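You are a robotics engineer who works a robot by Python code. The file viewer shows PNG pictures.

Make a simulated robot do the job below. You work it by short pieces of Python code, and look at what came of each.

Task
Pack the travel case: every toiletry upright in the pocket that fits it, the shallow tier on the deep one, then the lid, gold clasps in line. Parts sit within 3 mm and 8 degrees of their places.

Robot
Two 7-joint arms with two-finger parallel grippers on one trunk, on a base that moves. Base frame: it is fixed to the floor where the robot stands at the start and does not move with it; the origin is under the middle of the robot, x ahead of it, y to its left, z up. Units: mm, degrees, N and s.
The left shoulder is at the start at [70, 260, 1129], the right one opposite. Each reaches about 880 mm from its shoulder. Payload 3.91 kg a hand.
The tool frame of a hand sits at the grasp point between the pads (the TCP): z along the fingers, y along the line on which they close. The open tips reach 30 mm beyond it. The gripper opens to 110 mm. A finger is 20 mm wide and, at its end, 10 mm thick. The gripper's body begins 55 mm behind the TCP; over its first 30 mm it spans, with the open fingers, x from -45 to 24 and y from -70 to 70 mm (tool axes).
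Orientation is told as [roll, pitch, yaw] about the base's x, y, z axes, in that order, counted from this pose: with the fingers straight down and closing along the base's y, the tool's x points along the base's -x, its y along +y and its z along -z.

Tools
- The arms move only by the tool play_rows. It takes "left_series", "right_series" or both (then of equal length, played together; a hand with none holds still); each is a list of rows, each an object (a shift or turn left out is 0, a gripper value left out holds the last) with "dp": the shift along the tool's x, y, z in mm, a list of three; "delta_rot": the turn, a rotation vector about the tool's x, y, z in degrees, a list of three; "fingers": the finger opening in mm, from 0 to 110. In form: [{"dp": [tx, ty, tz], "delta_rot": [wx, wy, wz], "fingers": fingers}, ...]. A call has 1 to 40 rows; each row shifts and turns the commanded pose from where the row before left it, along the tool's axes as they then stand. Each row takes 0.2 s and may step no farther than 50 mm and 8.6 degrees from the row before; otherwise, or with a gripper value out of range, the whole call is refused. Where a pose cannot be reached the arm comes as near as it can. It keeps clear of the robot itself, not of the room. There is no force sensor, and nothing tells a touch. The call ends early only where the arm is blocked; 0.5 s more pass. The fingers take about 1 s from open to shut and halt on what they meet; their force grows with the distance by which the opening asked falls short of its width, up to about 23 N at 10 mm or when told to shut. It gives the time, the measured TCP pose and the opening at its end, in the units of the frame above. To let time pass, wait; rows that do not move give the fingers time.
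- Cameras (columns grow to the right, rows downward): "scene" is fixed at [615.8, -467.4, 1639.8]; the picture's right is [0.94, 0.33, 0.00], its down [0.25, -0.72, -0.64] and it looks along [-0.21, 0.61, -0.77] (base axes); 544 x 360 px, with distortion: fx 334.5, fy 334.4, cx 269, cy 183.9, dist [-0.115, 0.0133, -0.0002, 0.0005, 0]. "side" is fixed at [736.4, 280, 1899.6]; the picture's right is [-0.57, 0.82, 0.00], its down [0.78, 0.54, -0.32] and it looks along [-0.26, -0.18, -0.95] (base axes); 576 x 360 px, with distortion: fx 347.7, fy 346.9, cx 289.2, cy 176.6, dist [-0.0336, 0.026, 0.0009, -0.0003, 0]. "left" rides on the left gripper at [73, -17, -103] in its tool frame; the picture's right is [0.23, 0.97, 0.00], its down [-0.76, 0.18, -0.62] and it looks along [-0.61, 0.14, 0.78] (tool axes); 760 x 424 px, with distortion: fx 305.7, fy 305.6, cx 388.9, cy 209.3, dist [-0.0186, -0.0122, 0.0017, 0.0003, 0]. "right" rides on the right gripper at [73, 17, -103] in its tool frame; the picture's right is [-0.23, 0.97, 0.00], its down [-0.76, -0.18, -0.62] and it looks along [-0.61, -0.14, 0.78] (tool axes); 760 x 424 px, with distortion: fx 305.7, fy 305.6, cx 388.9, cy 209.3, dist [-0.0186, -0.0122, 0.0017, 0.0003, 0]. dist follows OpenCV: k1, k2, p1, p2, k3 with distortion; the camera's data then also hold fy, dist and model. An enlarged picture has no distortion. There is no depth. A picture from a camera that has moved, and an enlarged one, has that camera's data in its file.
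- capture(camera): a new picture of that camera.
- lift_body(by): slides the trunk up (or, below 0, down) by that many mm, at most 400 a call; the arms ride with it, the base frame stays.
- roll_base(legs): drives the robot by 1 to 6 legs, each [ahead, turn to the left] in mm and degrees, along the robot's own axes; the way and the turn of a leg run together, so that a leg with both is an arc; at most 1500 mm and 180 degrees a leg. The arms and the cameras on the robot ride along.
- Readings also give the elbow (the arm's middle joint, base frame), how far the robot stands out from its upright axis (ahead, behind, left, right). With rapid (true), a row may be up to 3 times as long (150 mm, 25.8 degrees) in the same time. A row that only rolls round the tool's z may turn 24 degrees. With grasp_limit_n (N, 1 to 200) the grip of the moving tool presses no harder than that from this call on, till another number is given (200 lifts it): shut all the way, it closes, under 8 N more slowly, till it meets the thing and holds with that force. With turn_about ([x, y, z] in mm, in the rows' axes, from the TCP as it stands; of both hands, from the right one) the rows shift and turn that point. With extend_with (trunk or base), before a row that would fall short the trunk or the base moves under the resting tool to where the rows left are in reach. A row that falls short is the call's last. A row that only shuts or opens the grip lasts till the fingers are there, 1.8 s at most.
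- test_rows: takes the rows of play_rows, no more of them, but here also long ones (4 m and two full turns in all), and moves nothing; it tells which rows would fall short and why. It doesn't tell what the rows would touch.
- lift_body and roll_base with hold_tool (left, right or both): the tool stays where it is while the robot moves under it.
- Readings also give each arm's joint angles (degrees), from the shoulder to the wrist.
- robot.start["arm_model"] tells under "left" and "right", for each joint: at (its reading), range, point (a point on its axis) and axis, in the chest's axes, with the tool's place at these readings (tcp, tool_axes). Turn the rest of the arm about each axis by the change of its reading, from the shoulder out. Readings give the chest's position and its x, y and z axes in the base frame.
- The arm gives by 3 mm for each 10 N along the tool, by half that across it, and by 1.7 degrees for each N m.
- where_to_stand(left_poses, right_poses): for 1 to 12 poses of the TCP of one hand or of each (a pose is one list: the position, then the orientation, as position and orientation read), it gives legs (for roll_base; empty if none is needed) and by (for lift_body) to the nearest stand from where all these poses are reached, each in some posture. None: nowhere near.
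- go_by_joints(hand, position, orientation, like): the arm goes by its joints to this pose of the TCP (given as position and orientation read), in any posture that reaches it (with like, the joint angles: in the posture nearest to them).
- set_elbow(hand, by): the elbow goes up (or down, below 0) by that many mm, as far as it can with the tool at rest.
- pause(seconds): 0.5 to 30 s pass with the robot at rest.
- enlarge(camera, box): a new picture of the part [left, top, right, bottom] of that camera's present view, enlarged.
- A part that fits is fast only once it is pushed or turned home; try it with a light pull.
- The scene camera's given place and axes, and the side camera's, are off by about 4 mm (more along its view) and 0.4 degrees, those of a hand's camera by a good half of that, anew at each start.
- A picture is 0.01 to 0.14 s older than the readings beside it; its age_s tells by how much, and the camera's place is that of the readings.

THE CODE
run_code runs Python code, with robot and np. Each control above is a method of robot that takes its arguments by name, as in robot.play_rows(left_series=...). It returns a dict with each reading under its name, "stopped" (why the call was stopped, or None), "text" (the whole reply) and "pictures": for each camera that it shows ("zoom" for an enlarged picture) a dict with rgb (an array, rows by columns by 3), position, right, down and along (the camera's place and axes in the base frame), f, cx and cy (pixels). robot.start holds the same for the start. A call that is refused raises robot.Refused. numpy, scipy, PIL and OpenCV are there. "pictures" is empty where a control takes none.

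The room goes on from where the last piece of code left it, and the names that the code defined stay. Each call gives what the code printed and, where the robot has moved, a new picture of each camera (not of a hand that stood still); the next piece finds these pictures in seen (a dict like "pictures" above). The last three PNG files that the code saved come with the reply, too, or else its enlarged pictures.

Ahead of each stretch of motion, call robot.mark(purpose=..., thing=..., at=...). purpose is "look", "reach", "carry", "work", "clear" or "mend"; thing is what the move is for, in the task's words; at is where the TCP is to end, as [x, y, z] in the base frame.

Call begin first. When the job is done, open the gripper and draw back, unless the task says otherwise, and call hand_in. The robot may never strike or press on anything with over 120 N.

Request:
begin()

```text
The code runs in /workdir/runs/start0.
clock: 0.0
left_position: [520.2, 383.0, 1138.6]
left_orientation: [0.0, -0.1, 0.0]
left_opening: 110.0
left_joint angles: [-35.5, 146.7, 43.4, 86.9, -83.6, 43.2, 127.4]
left_elbow: [279.6, 450.8, 1383.8]
right_position: [370.7, -110.0, 1128.1]
right_orientation: [0.0, 0.1, 0.0]
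right_opening: 110.2
right_joint angles: [131.3, 19.5, -85.3, 121.1, -83.6, 42.7, -164.2]
right_elbow: [344.1, -356.4, 1369.9]
trunk travel left (down, up): [-639.0, 301.0]
robot x, y, heading: [-0.5, -1.4, -0.1]
stands out: [573.0, 284.0, 534.0, 419.0]
chest position: [-0.0, 1.2, 1129.1]
chest axes: [[1.0, 0.0, -0.0002], [0.0, 1.0, -0.0001], [0.0002, 0.0001, 1.0]]
at 0 s; pictures: scene, right, left, side
```

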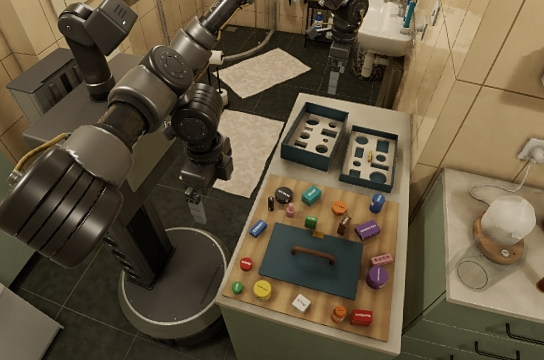

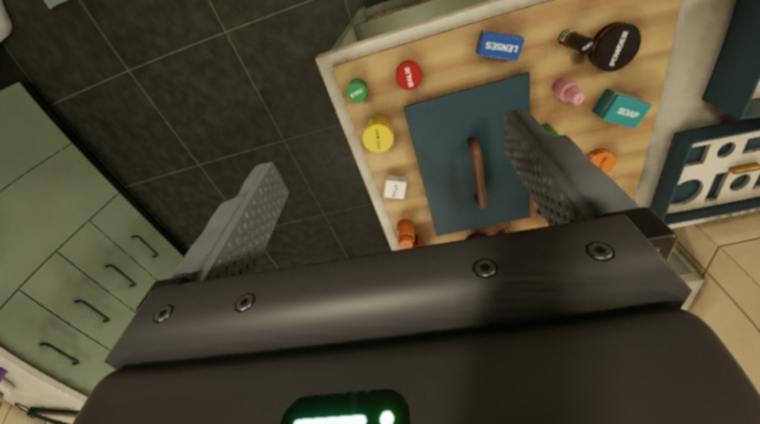

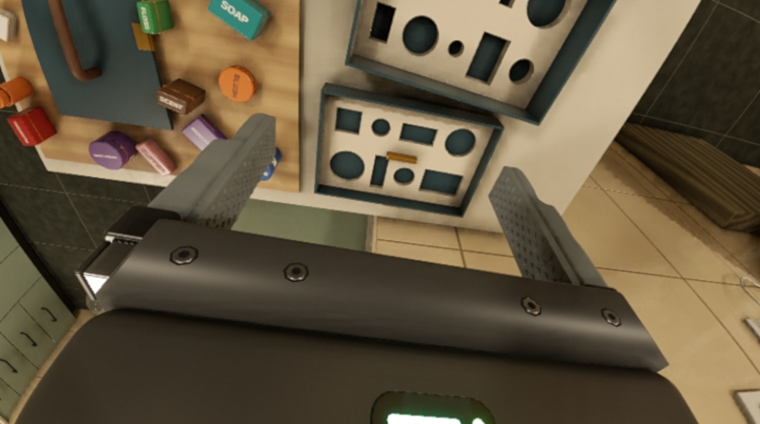

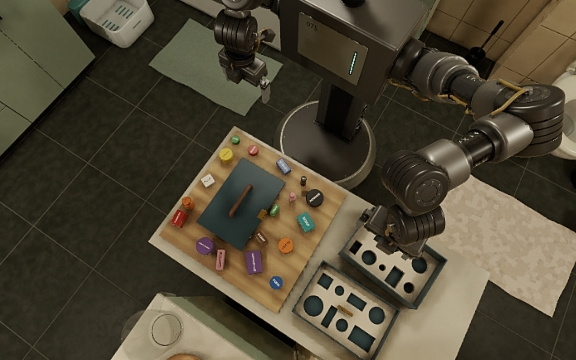

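```python
import json
print(robot.start.keys())
print(robot.start['text'] if 'text' in robot.start else '')
for k,v in robot.start['pictures'].items():
    print(k,{a:(b if a!='rgb' else b.shape) for a,b in v.items()})
print(robot.start['arm_model'])
z1=robot.enlarge(camera='scene',box=[215,170,405,345])
z2=robot.enlarge(camera='scene',box=[270,90,410,200])
z3=robot.enlarge(camera='side',box=[150,120,350,320])
for z in (z1,z2,z3):
    print({a:(b if a!='rgb' else b.shape) for a,b in z['pictures']['zoom'].items()})
```

```text
dict_keys(['stopped', 'text', 'clock', 'left_position', 'left_orientation', 'left_opening', 'left_joint angles', 'left_elbow', 'right_position', 'right_orientation', 'right_opening', 'right_joint angles', 'right_elbow', 'trunk travel left (down, up)', 'robot x, y, heading', 'stands out', 'chest position', 'chest axes', 'pictures', 'arm_model'])
clock: 0.0
left_position: [520.2, 383.0, 1138.6]
left_orientation: [0.0, -0.1, 0.0]
left_opening: 110.0
left_joint angles: [-35.5, 146.7, 43.4, 86.9, -83.6, 43.2, 127.4]
left_elbow: [279.6, 450.8, 1383.8]
right_position: [370.7, -110.0, 1128.1]
right_orientation: [0.0, 0.1, 0.0]
right_opening: 110.2
right_joint angles: [131.3, 19.5, -85.3, 121.1, -83.6, 42.7, -164.2]
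right_elbow: [344.1, -356.4, 1369.9]
trunk travel left (down, up): [-639.0, 301.0]
robot x, y, heading: [-0.5, -1.4, -0.1]
stands out: [573.0, 284.0, 534.0, 419.0]
chest position: [-0.0, 1.2, 1129.1]
chest axes: [[1.0, 0.0, -0.0002], [0.0, 1.0, -0.0001], [0.0002, 0.0001, 1.0]]
scene {'position': array([ 615.8, -467.4, 1639.8]), 'right': array([0.9432, 0.3323, 0.    ]), 'down': array([ 0.2544, -0.7222, -0.6431]), 'along': array([-0.2137,  0.6066, -0.7657]), 'f': 334.5, 'cx': 269.0, 'cy': 183.9, 'fy': 334.4, 'dist': array([-0.115 ,  0.0133, -0.0002,  0.0005,  0.    ]), 'model': 'radial', 'age_s': 0.089, 'rgb': (360, 544, 3)}
right {'position': array([ 297.1,  -92.8, 1231. ]), 'right': array([2.283e-01, 9.736e-01, 7.000e-04]), 'down': array([ 0.7606, -0.1788,  0.6241]), 'along': array([ 0.6077, -0.1419, -0.7814]), 'f': 305.7, 'cx': 388.9, 'cy': 209.3, 'fy': 305.6, 'dist': array([-0.0186, -0.0122,  0.0017,  0.0003,  0.    ]), 'model': 'radial', 'age_s': 0.076, 'rgb': (424, 760, 3)}
left {'position': array([ 447. ,  367. , 1241.9]), 'right': array([-2.277e-01,  9.738e-01, -4.000e-04]), 'down': array([0.7601, 0.1779, 0.6249]), 'along': array([ 0.6085,  0.142 , -0.7807]), 'f': 305.7, 'cx': 388.9, 'cy': 209.3, 'fy': 305.6, 'dist': array([-0.0186, -0.0122,  0.0017,  0.0003,  0.    ]), 'model': 'radial', 'age_s': 0.105, 'rgb': (424, 760, 3)}
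side {'position': array([ 736.4,  280. , 1899.6]), 'right': array([-0.5681,  0.823 ,  0.    ]), 'down': array([ 0.7793,  0.538 , -0.3213]), 'along': array([-0.2644, -0.1826, -0.947 ]), 'f': 347.7, 'cx': 289.2, 'cy': 176.6, 'fy': 346.9, 'dist': array([-0.0336,  0.026 ,  0.0009, -0.0003,  0.    ]), 'model': 'radial', 'age_s': 0.101, 'rgb': (360, 576, 3)}
{'left': {'at': [-35.49, 146.68, 43.4, 86.95, -83.65, 43.25, 127.43], 'range': [[-66.0, 170.0], [-23.0, 147.0], [-147.0, 147.0], [2.0, 144.0], [-84.0, 84.0], [-115.0, 115.0], [-172.0, 172.0]], 'point': [[69.8, 187.7, 0.1], [69.8, 260.0, 0.1], [124.9, 322.4, 77.4], [278.5, 450.1, 254.1], [486.0, 341.8, 257.2], [518.5, 383.9, 200.8], [518.6, 383.9, 145.8]], 'axis': [[0.0, -1.0, -0.0001], [0.8143, 0.0001, -0.5804], [-0.485, -0.5493, -0.6805], [0.3278, 0.6072, -0.7238], [-0.4411, -0.5791, -0.6856], [-0.7941, 0.6078, -0.0025], [-0.0023, 0.0011, 1.0]], 'slides': [False, False, False, False, False, False, False], 'tcp': [518.9, 383.7, 10.8], 'tool_axes': [[-1.0, 0.0, -0.0023], [0.0, 1.0, -0.0011], [0.0023, -0.0011, -1.0]]}, 'right': {'at': [131.3, 19.49, -85.29, 121.11, -83.65, 42.68, -164.22], 'range': [[-66.0, 170.0], [-23.0, 147.0], [-147.0, 147.0], [2.0, 144.0], [-84.0, 84.0], [-115.0, 115.0], [-172.0, 172.0]], 'point': [[69.8, -187.9, 0.1], [69.8, -260.3, 0.1], [150.2, -298.1, 70.7], [343.8, -357.4, 244.2], [319.7, -124.5, 246.5], [370.3, -110.2, 189.5], [370.3, -110.1, 134.5]], 'axis': [[0.0, -1.0, -0.0001], [0.6601, 0.0001, -0.7512], [0.7081, -0.3336, 0.6223], [-0.6785, -0.0775, 0.7305], [0.7073, 0.1998, 0.6781], [-0.2723, 0.9622, 0.0006], [0.0001, 0.0006, -1.0]], 'slides': [False, False, False, False, False, False, False], 'tcp': [370.3, -110.0, -0.5], 'tool_axes': [[-1.0, -0.0003, -0.0001], [-0.0003, 1.0, 0.0006], [0.0001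, 0.0006, -1.0]]}}
{'position': array([ 615.8, -467.4, 1639.8]), 'right': array([0.9432, 0.3323, 0.    ]), 'down': array([ 0.2544, -0.7222, -0.6431]), 'along': array([-0.2137,  0.6066, -0.7657]), 'f': 653.6, 'cx': 187.0, 'cy': 27.7, 'age_s': 0.089, 'rgb': (358, 544, 3)}
{'position': array([ 615.8, -467.4, 1639.8]), 'right': array([0.9432, 0.3323, 0.    ]), 'down': array([ 0.2544, -0.7222, -0.6431]), 'along': array([-0.2137,  0.6066, -0.7657]), 'f': 1058.8, 'cx': 40.4, 'cy': 306.2, 'age_s': 0.089, 'rgb': (358, 544, 3)}
{'position': array([ 736.4,  280. , 1899.6]), 'right': array([-0.5681,  0.823 ,  0.    ]), 'down': array([ 0.7793,  0.538 , -0.3213]), 'along': array([-0.2644, -0.1826, -0.947 ]), 'f': 617.6, 'cx': 358.1, 'cy': 101.3, 'age_s': 0.101, 'rgb': (358, 576, 3)}
at 0 s; pictures: 002_zoom.png, 003_zoom.png, 004_zoom.png
```

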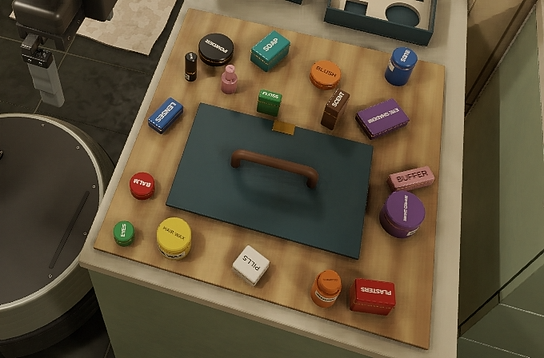

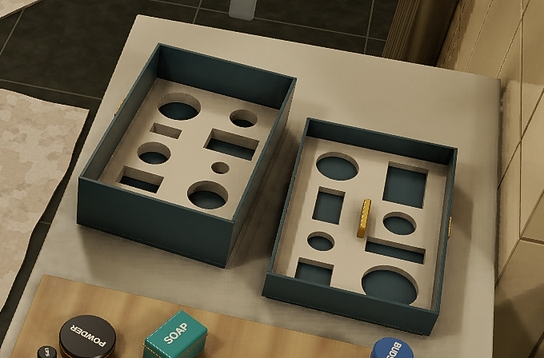

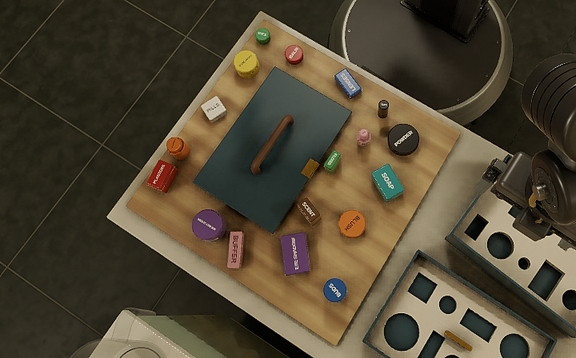

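```python
import cv2
from PIL import Image
def save(img,name,s=1):
    if s!=1: img=cv2.resize(img,None,fx=s,fy=s,interpolation=cv2.INTER_CUBIC)
    Image.fromarray(img).save(name)
Z={}
def zoom(cam,box,name=None,s=2):
    z=robot.enlarge(camera=cam,box=box)['pictures']['zoom']
    if name:
        Z[name]=z
        save(z['rgb'],name+'.png',s)
    return z
zoom('side',[285,240,410,360],'side_shallow')
zoom('side',[335,215,455,315],'side_deep')
zoom('left',[300,0,630,230],'left_tiers',1.6)
```

```text
at 0 s; pictures: side_shallow.png, side_deep.png, left_tiers.png
```

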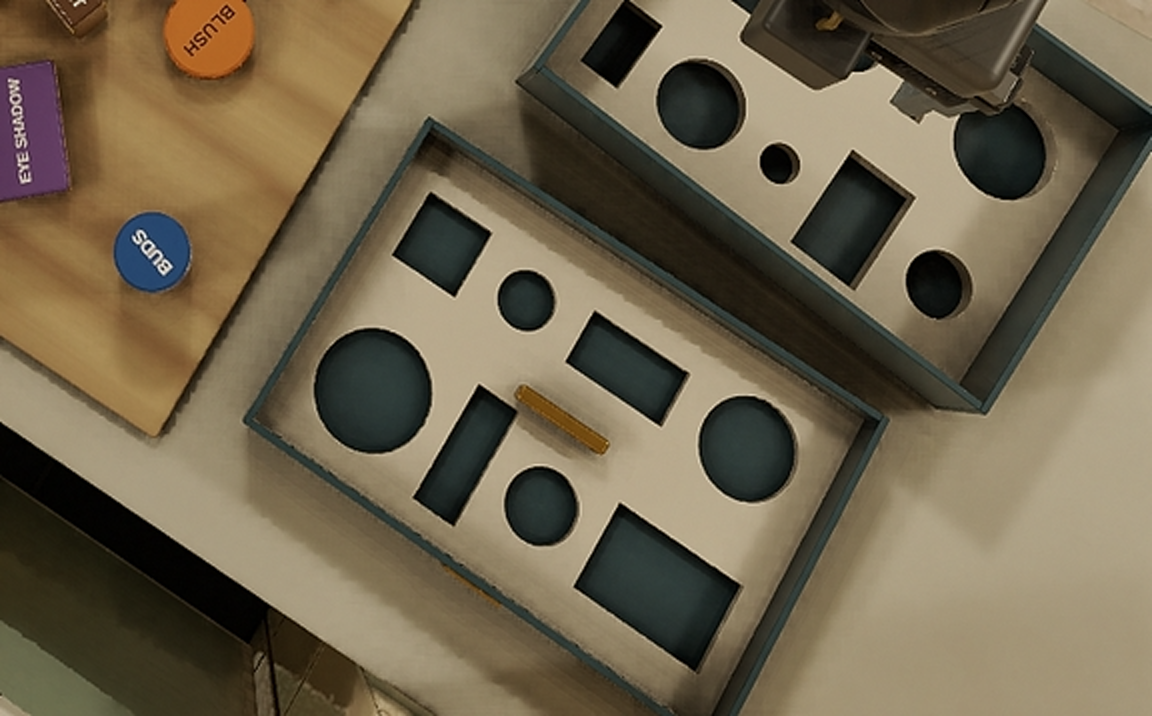

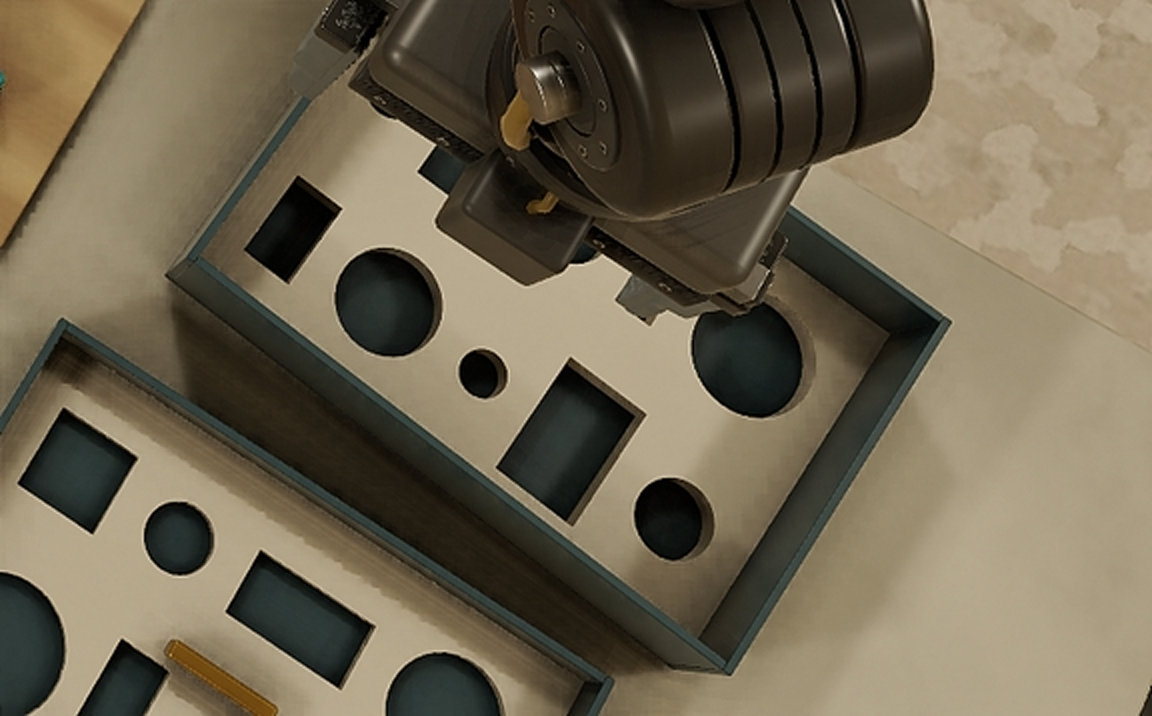

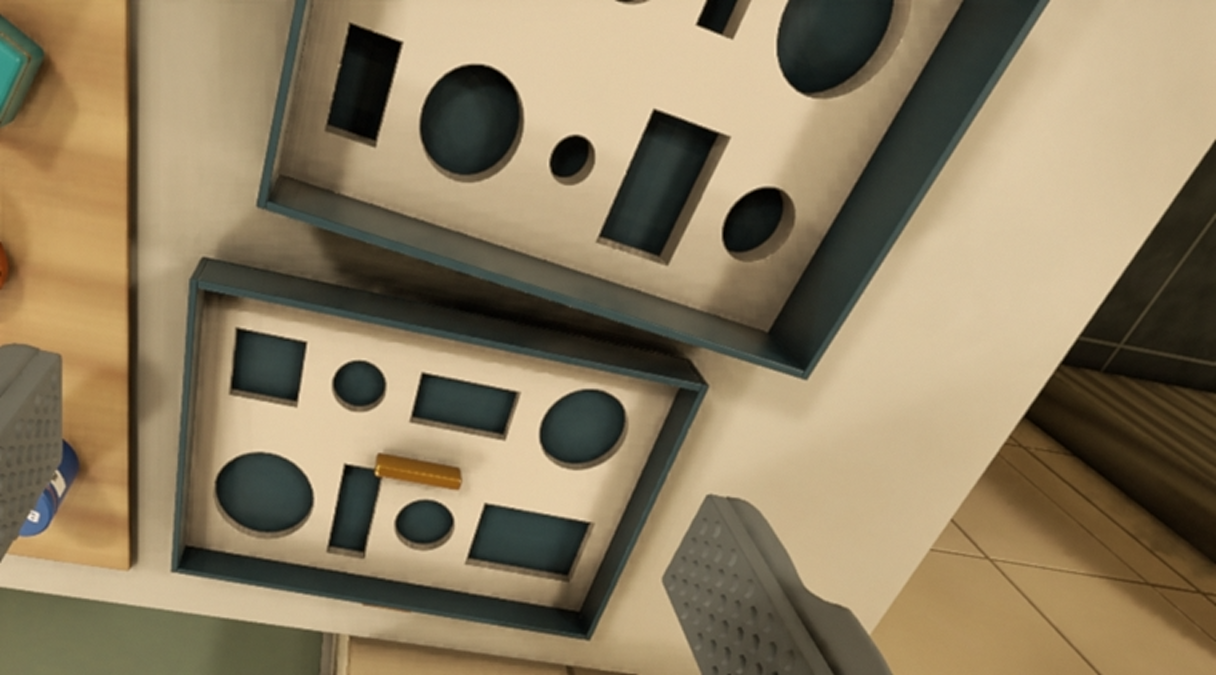

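```python
zoom('scene',[275,98,355,178],'scene_deep',2.2)
zoom('scene',[330,120,405,198],'scene_shallow',2.2)
zoom('right',[330,10,680,260],'right_board',1.6)
```

```text
at 0 s; pictures: scene_deep.png, scene_shallow.png, right_board.png
```

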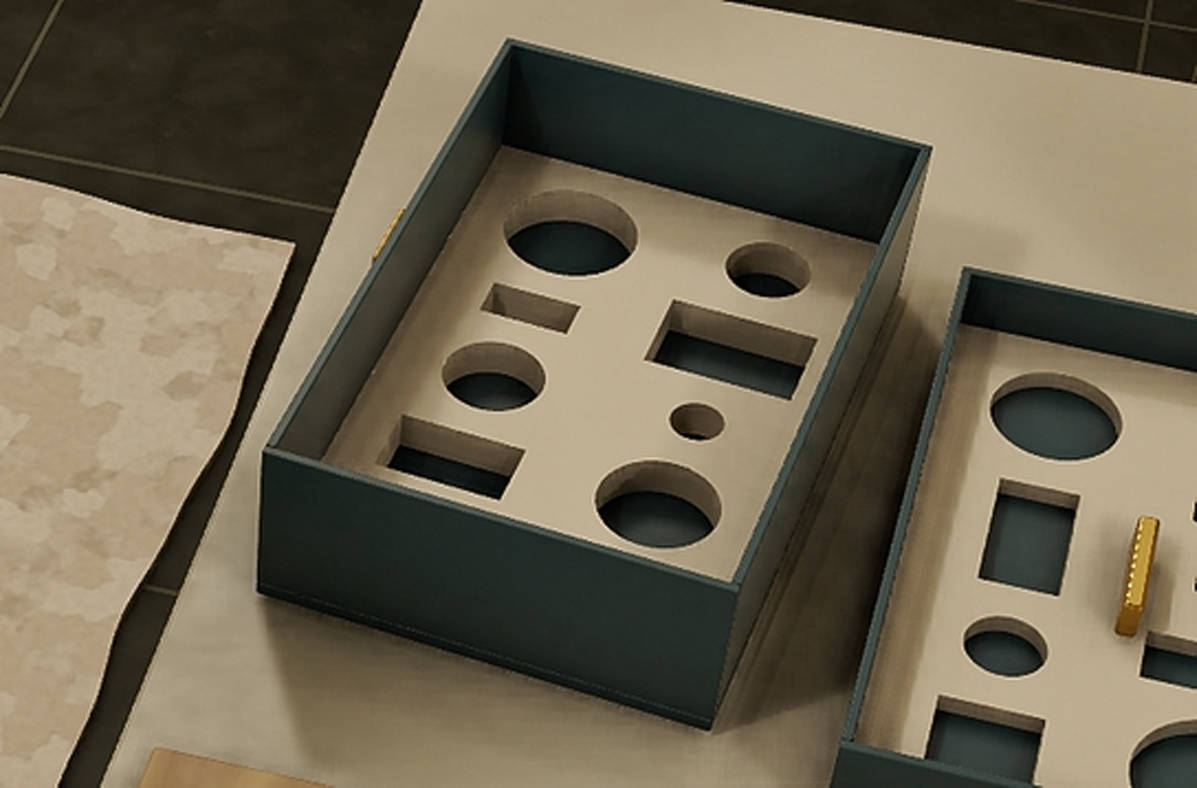

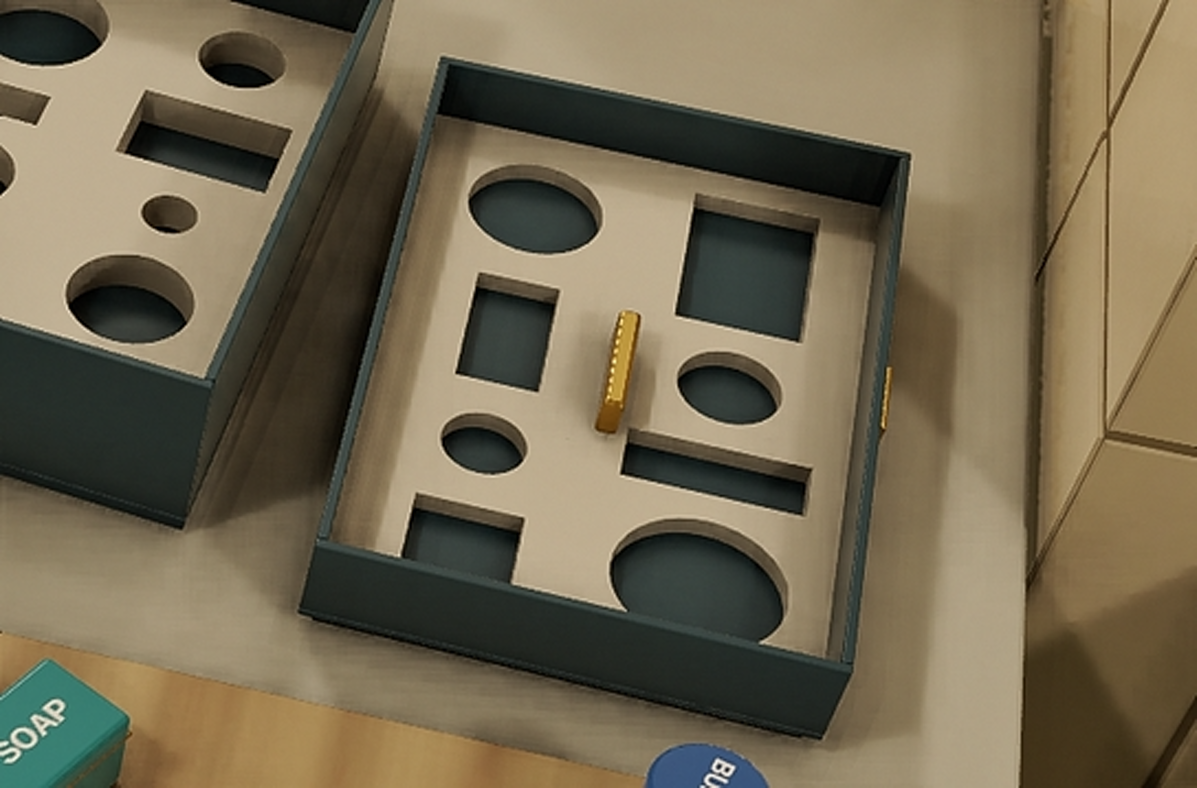

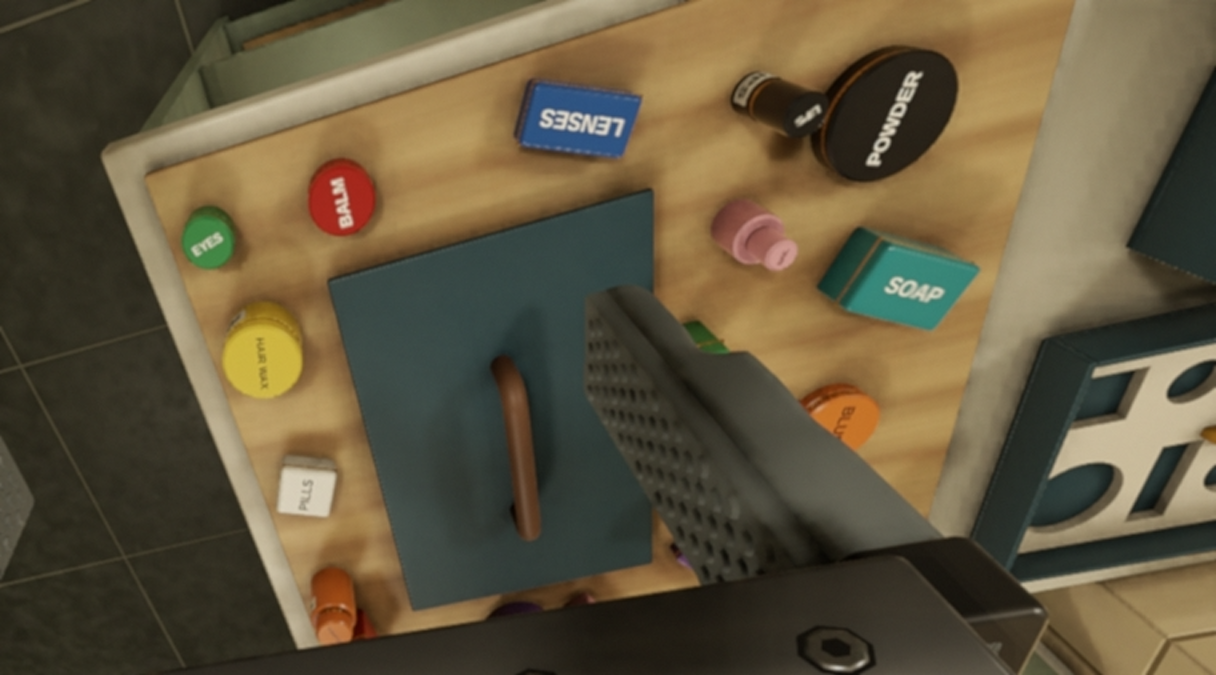

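```python
zoom('scene',[245,178,335,240],'scene_a',2.2)
zoom('scene',[315,185,400,250],'scene_b',2.2)
zoom('scene',[315,250,405,332],'scene_c',2.2)
```

```text
at 0 s; pictures: scene_a.png, scene_b.png, scene_c.png
```

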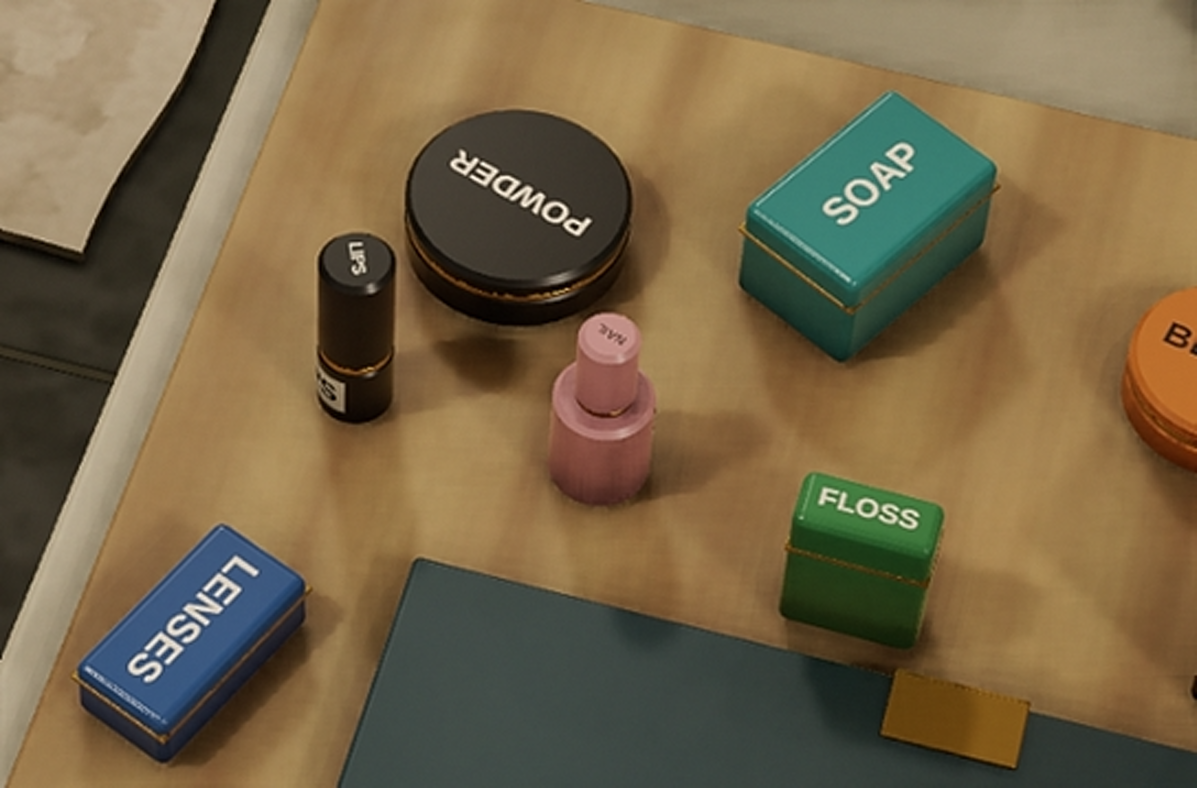

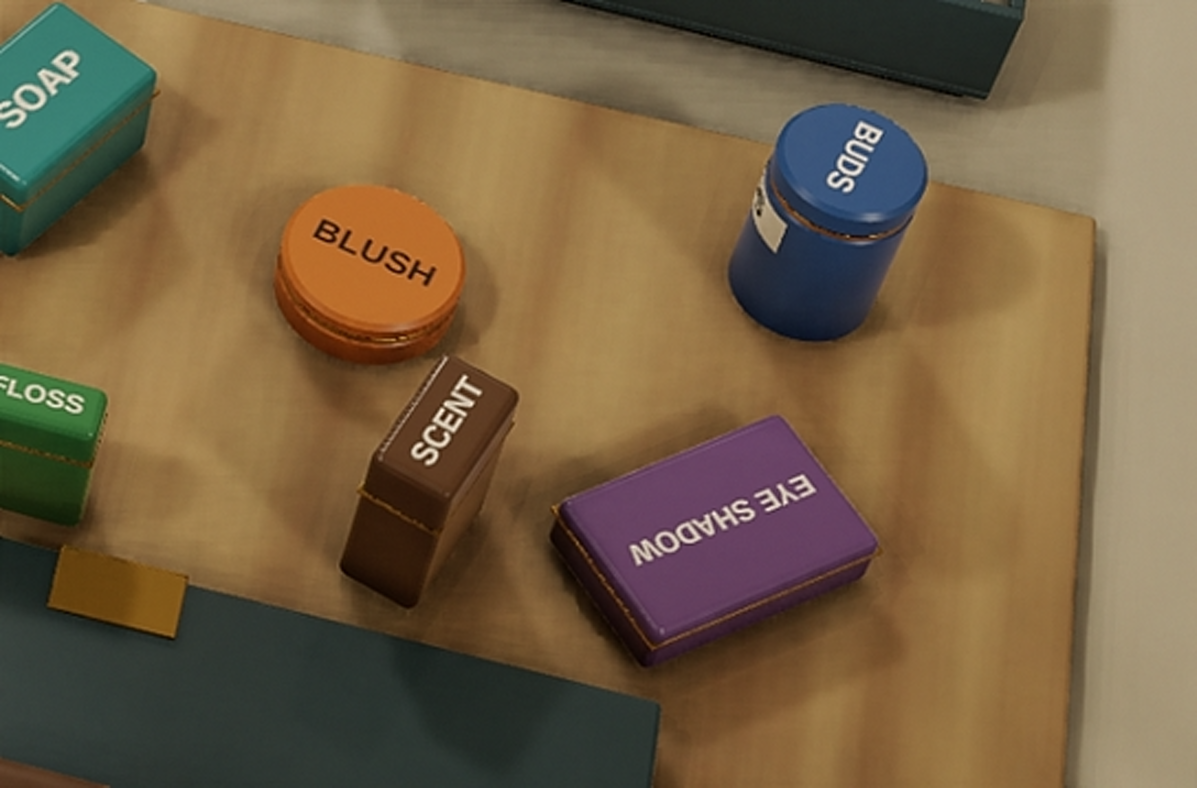

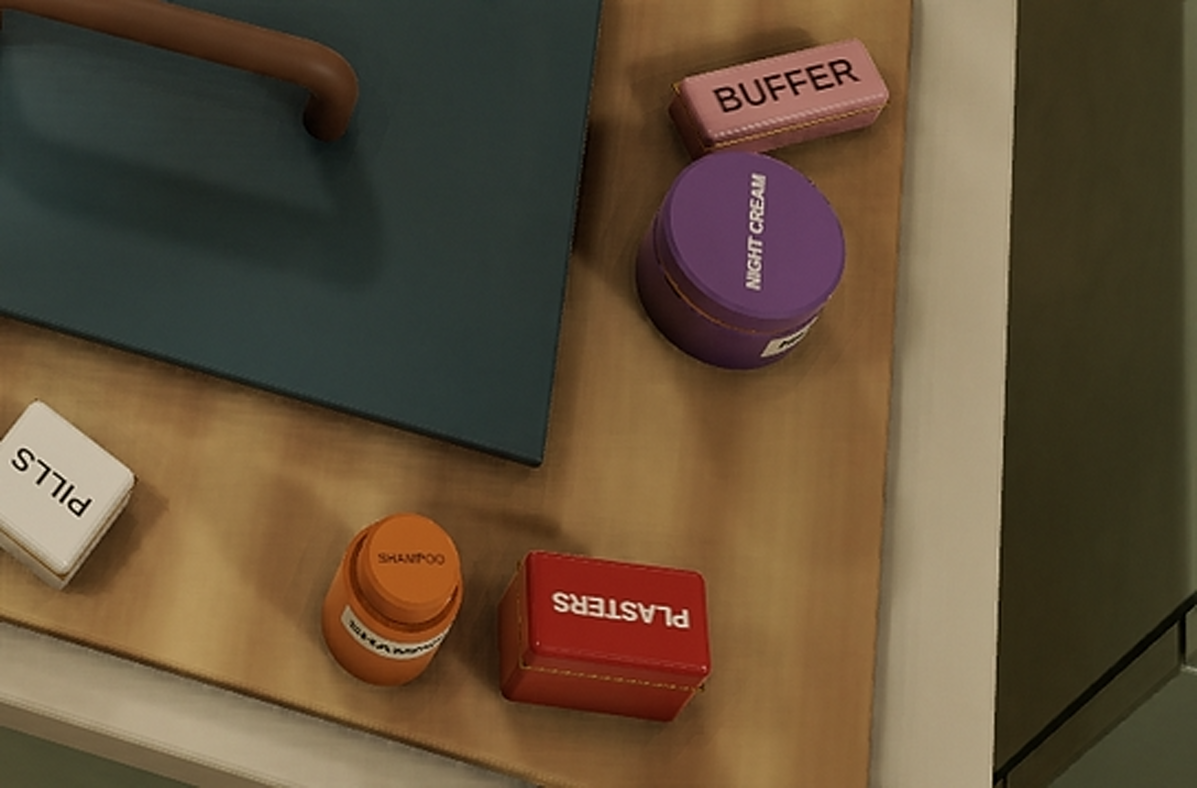

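```python
zoom('scene',[222,250,320,318],'scene_d',2.2)
zoom('scene',[255,215,370,305],'scene_lid',2.2)
zoom('left',[0,0,300,200],'left_board',1.6)
```

```text
at 0 s; pictures: scene_d.png, scene_lid.png, left_board.png
```

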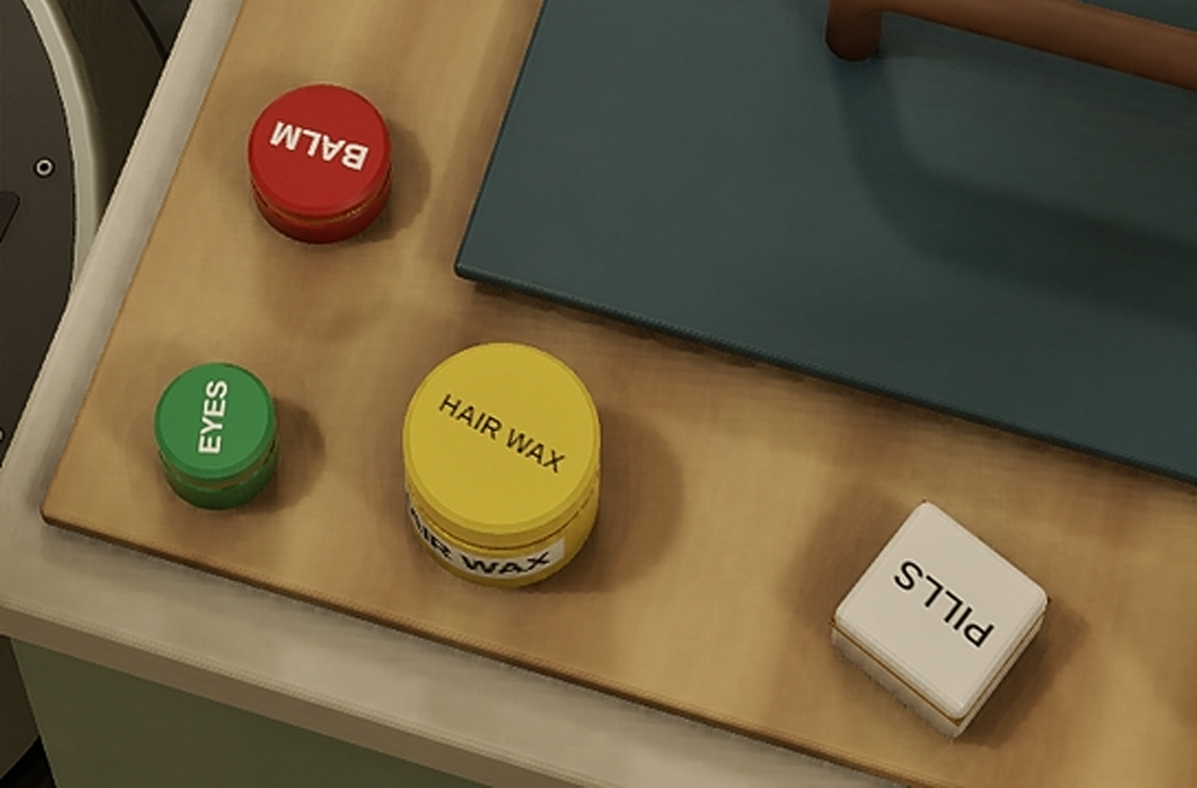

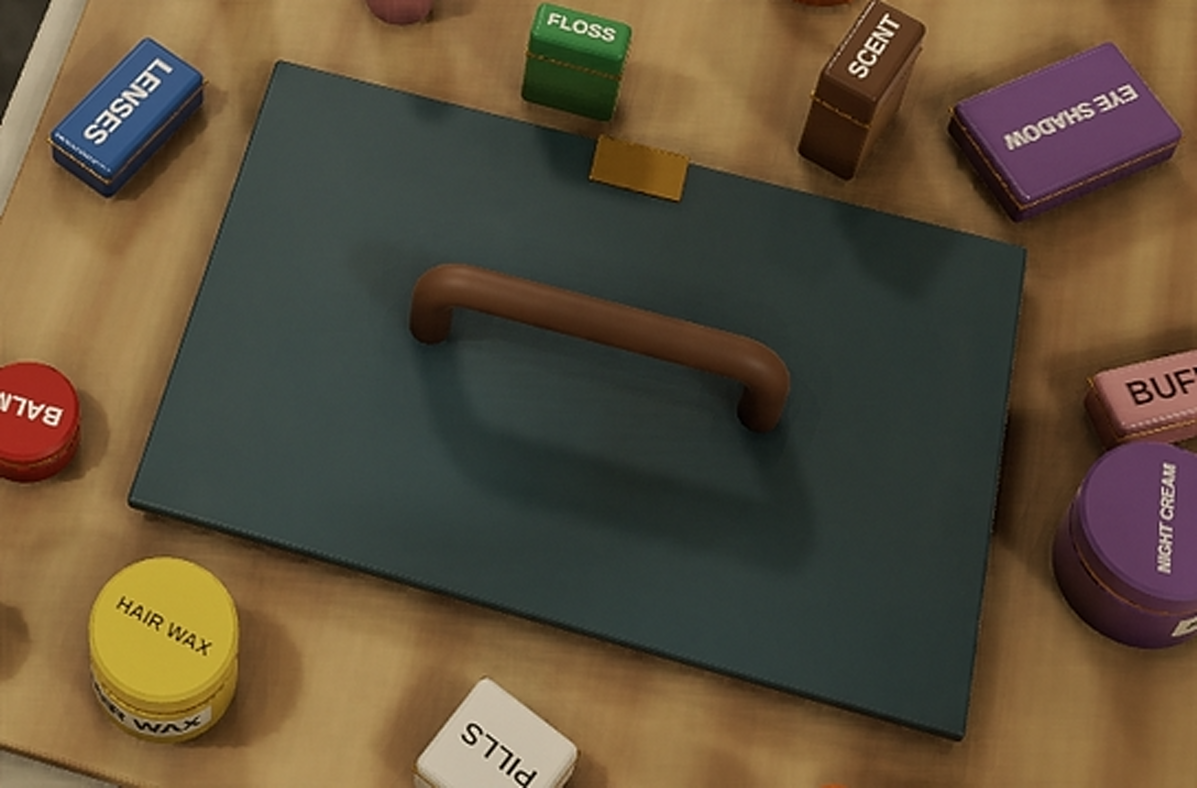

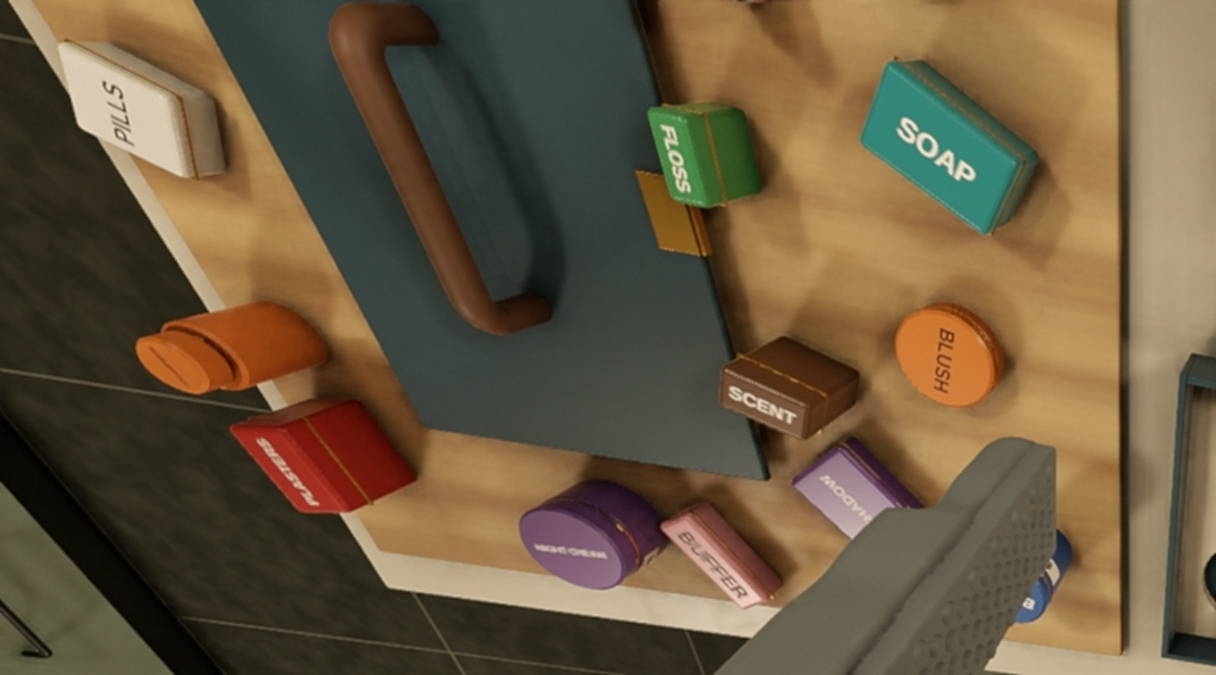

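```python
zoom('side',[195,125,300,195],'side_a',2.1)
zoom('side',[250,165,340,240],'side_b',2.1)
zoom('side',[190,222,310,310],'side_c',2.1)
```

```text
at 0 s; pictures: side_a.png, side_b.png, side_c.png
```

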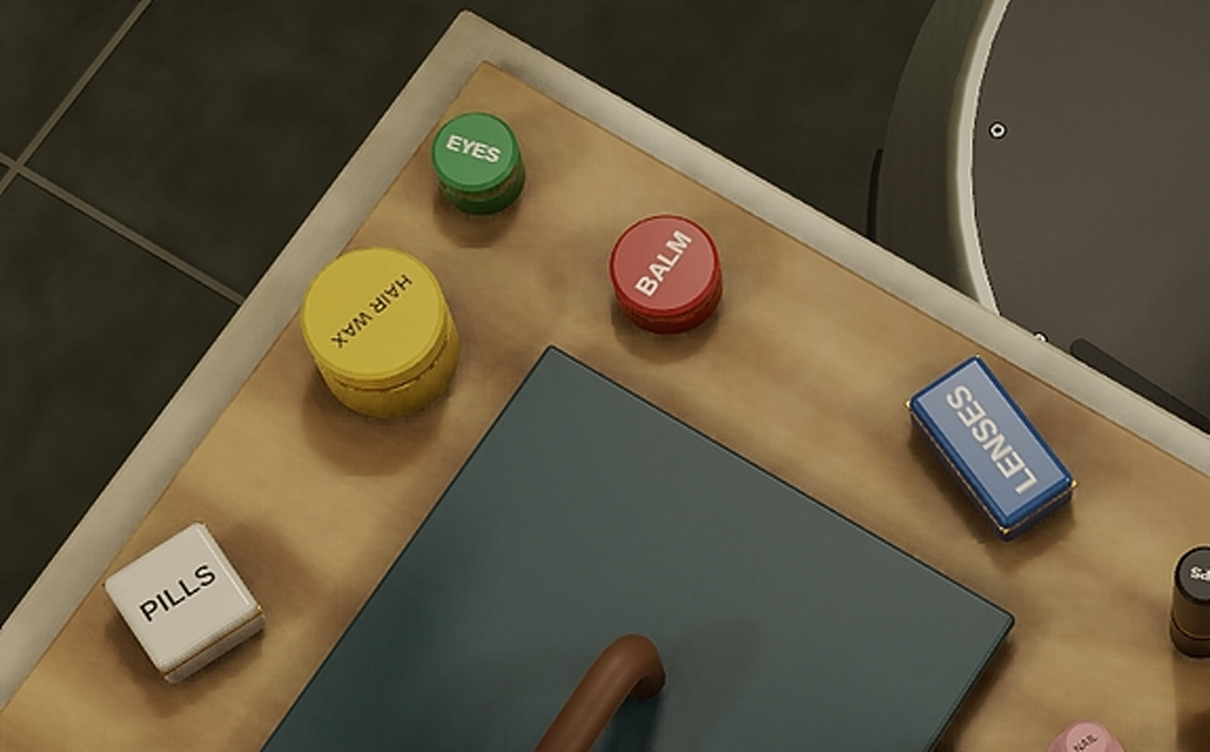

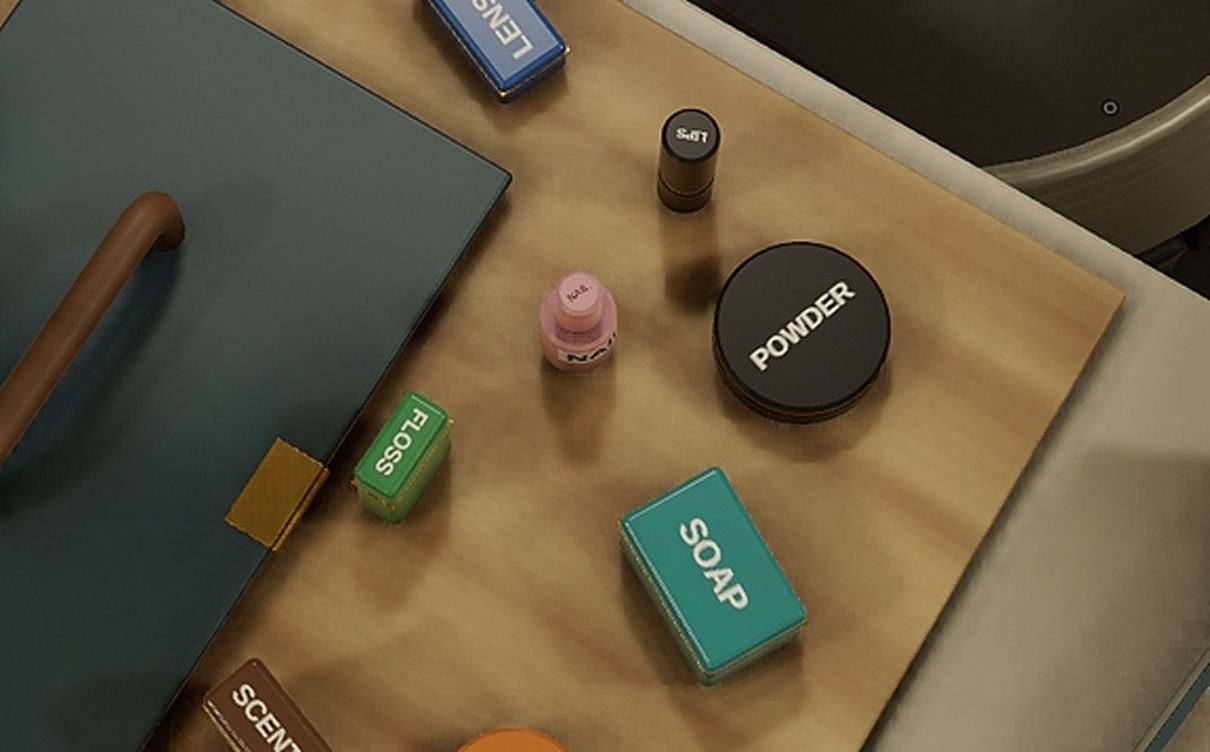

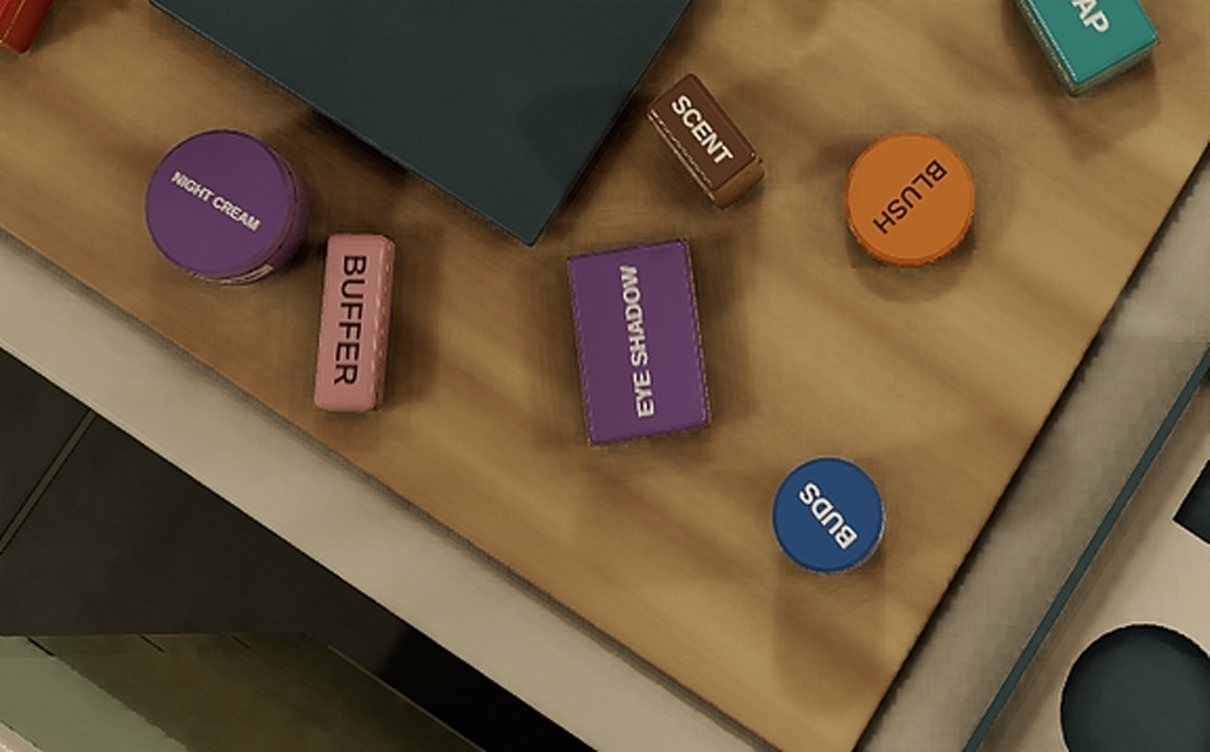

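```python
zoom('side',[150,165,240,250],'side_d',2.1)
zoom('side',[190,150,295,255],'side_lid',2.1)
zoom('side',[285,255,410,360],'side_shallow2',2.1)
for k,z in Z.items(): print(k,z['rgb'].shape,z['f'],z['cx'],z['cy'],z['position'],z['right'],z['down'],z['along'])
```

```text
side_shallow (358, 576, 3) 1024.4 114.5 -187.5 [ 736.4  280.  1899.6] [-0.5681  0.823   0.    ] [ 0.7793  0.538  -0.3213] [-0.2644 -0.1826 -0.947 ]
side_deep (358, 576, 3) 1230.2 -89.2 -136.4 [ 736.4  280.  1899.6] [-0.5681  0.823   0.    ] [ 0.7793  0.538  -0.3213] [-0.2644 -0.1826 -0.947 ]
left_tiers (422, 760, 3) 537.4 238.5 385.0 [ 447.   367.  1241.9] [-2.277e-01  9.738e-01 -4.000e-04] [0.7601 0.1779 0.6249] [ 0.6085  0.142  -0.7807]
scene_deep (358, 544, 3) 1475.0 66.2 384.4 [ 615.8 -467.4 1639.8] [0.9432 0.3323 0.    ] [ 0.2544 -0.7222 -0.6431] [-0.2137  0.6066 -0.7657]
scene_shallow (358, 544, 3) 1502.8 -178.3 293.7 [ 615.8 -467.4 1639.8] [0.9432 0.3323 0.    ] [ 0.2544 -0.7222 -0.6431] [-0.2137  0.6066 -0.7657]
right_board (422, 760, 3) 488.0 181.3 338.8 [ 297.1  -92.8 1231. ] [2.283e-01 9.736e-01 7.000e-04] [ 0.7606 -0.1788  0.6241] [ 0.6077 -0.1419 -0.7814]
scene_a (358, 544, 3) 1918.6 150.4 33.8 [ 615.8 -467.4 1639.8] [0.9432 0.3323 0.    ] [ 0.2544 -0.7222 -0.6431] [-0.2137  0.6066 -0.7657]
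scene_b (358, 544, 3) 1802.1 -213.3 -6.2 [ 615.8 -467.4 1639.8] [0.9432 0.3323 0.    ] [ 0.2544 -0.7222 -0.6431] [-0.2137  0.6066 -0.7657]
scene_c (358, 544, 3) 1357.3 -110.3 -270.0 [ 615.8 -467.4 1639.8] [0.9432 0.3323 0.    ] [ 0.2544 -0.7222 -0.6431] [-0.2137  0.6066 -0.7657]
scene_d (358, 544, 3) 1696.6 261.9 -337.1 [ 615.8 -467.4 1639.8] [0.9432 0.3323 0.    ] [ 0.2544 -0.7222 -0.6431] [-0.2137  0.6066 -0.7657]
scene_lid (358, 544, 3) 1286.2 100.1 -120.0 [ 615.8 -467.4 1639.8] [0.9432 0.3323 0.    ] [ 0.2544 -0.7222 -0.6431] [-0.2137  0.6066 -0.7657]
left_board (422, 760, 3) 518.7 853.0 437.4 [ 447.   367.  1241.9] [-2.277e-01  9.738e-01 -4.000e-04] [0.7601 0.1779 0.6249] [ 0.6085  0.142  -0.7807]
side_a (358, 576, 3) 1770.9 500.9 264.5 [ 736.4  280.  1899.6] [-0.5681  0.823   0.    ] [ 0.7793  0.538  -0.3213] [-0.2644 -0.1826 -0.947 ]
side_b (358, 576, 3) 1655.1 260.3 55.5 [ 736.4  280.  1899.6] [-0.5681  0.823   0.    ] [ 0.7793  0.538  -0.3213] [-0.2644 -0.1826 -0.947 ]
side_c (358, 576, 3) 1402.1 446.8 -183.7 [ 736.4  280.  1899.6] [-0.5681  0.823   0.    ] [ 0.7793  0.538  -0.3213] [-0.2644 -0.1826 -0.947 ]
side_d (358, 576, 3) 1455.3 683.7 49.1 [ 736.4  280.  1899.6] [-0.5681  0.823   0.    ] [ 0.7793  0.538  -0.3213] [-0.2644 -0.1826 -0.947 ]
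side_lid (358, 576, 3) 1180.6 447.0 90.8 [ 736.4  280.  1899.6] [-0.5681  0.823   0.    ] [ 0.7793  0.538  -0.3213] [-0.2644 -0.1826 -0.947 ]
side_shallow2 (358, 576, 3) 1168.6 90.1 -264.3 [ 736.4  280.  1899.6] [-0.5681  0.823   0.    ] [ 0.7793  0.538  -0.3213] [-0.2644 -0.1826 -0.947 ]
at 0 s; pictures: side_d.png, side_lid.png, side_shallow2.png
```

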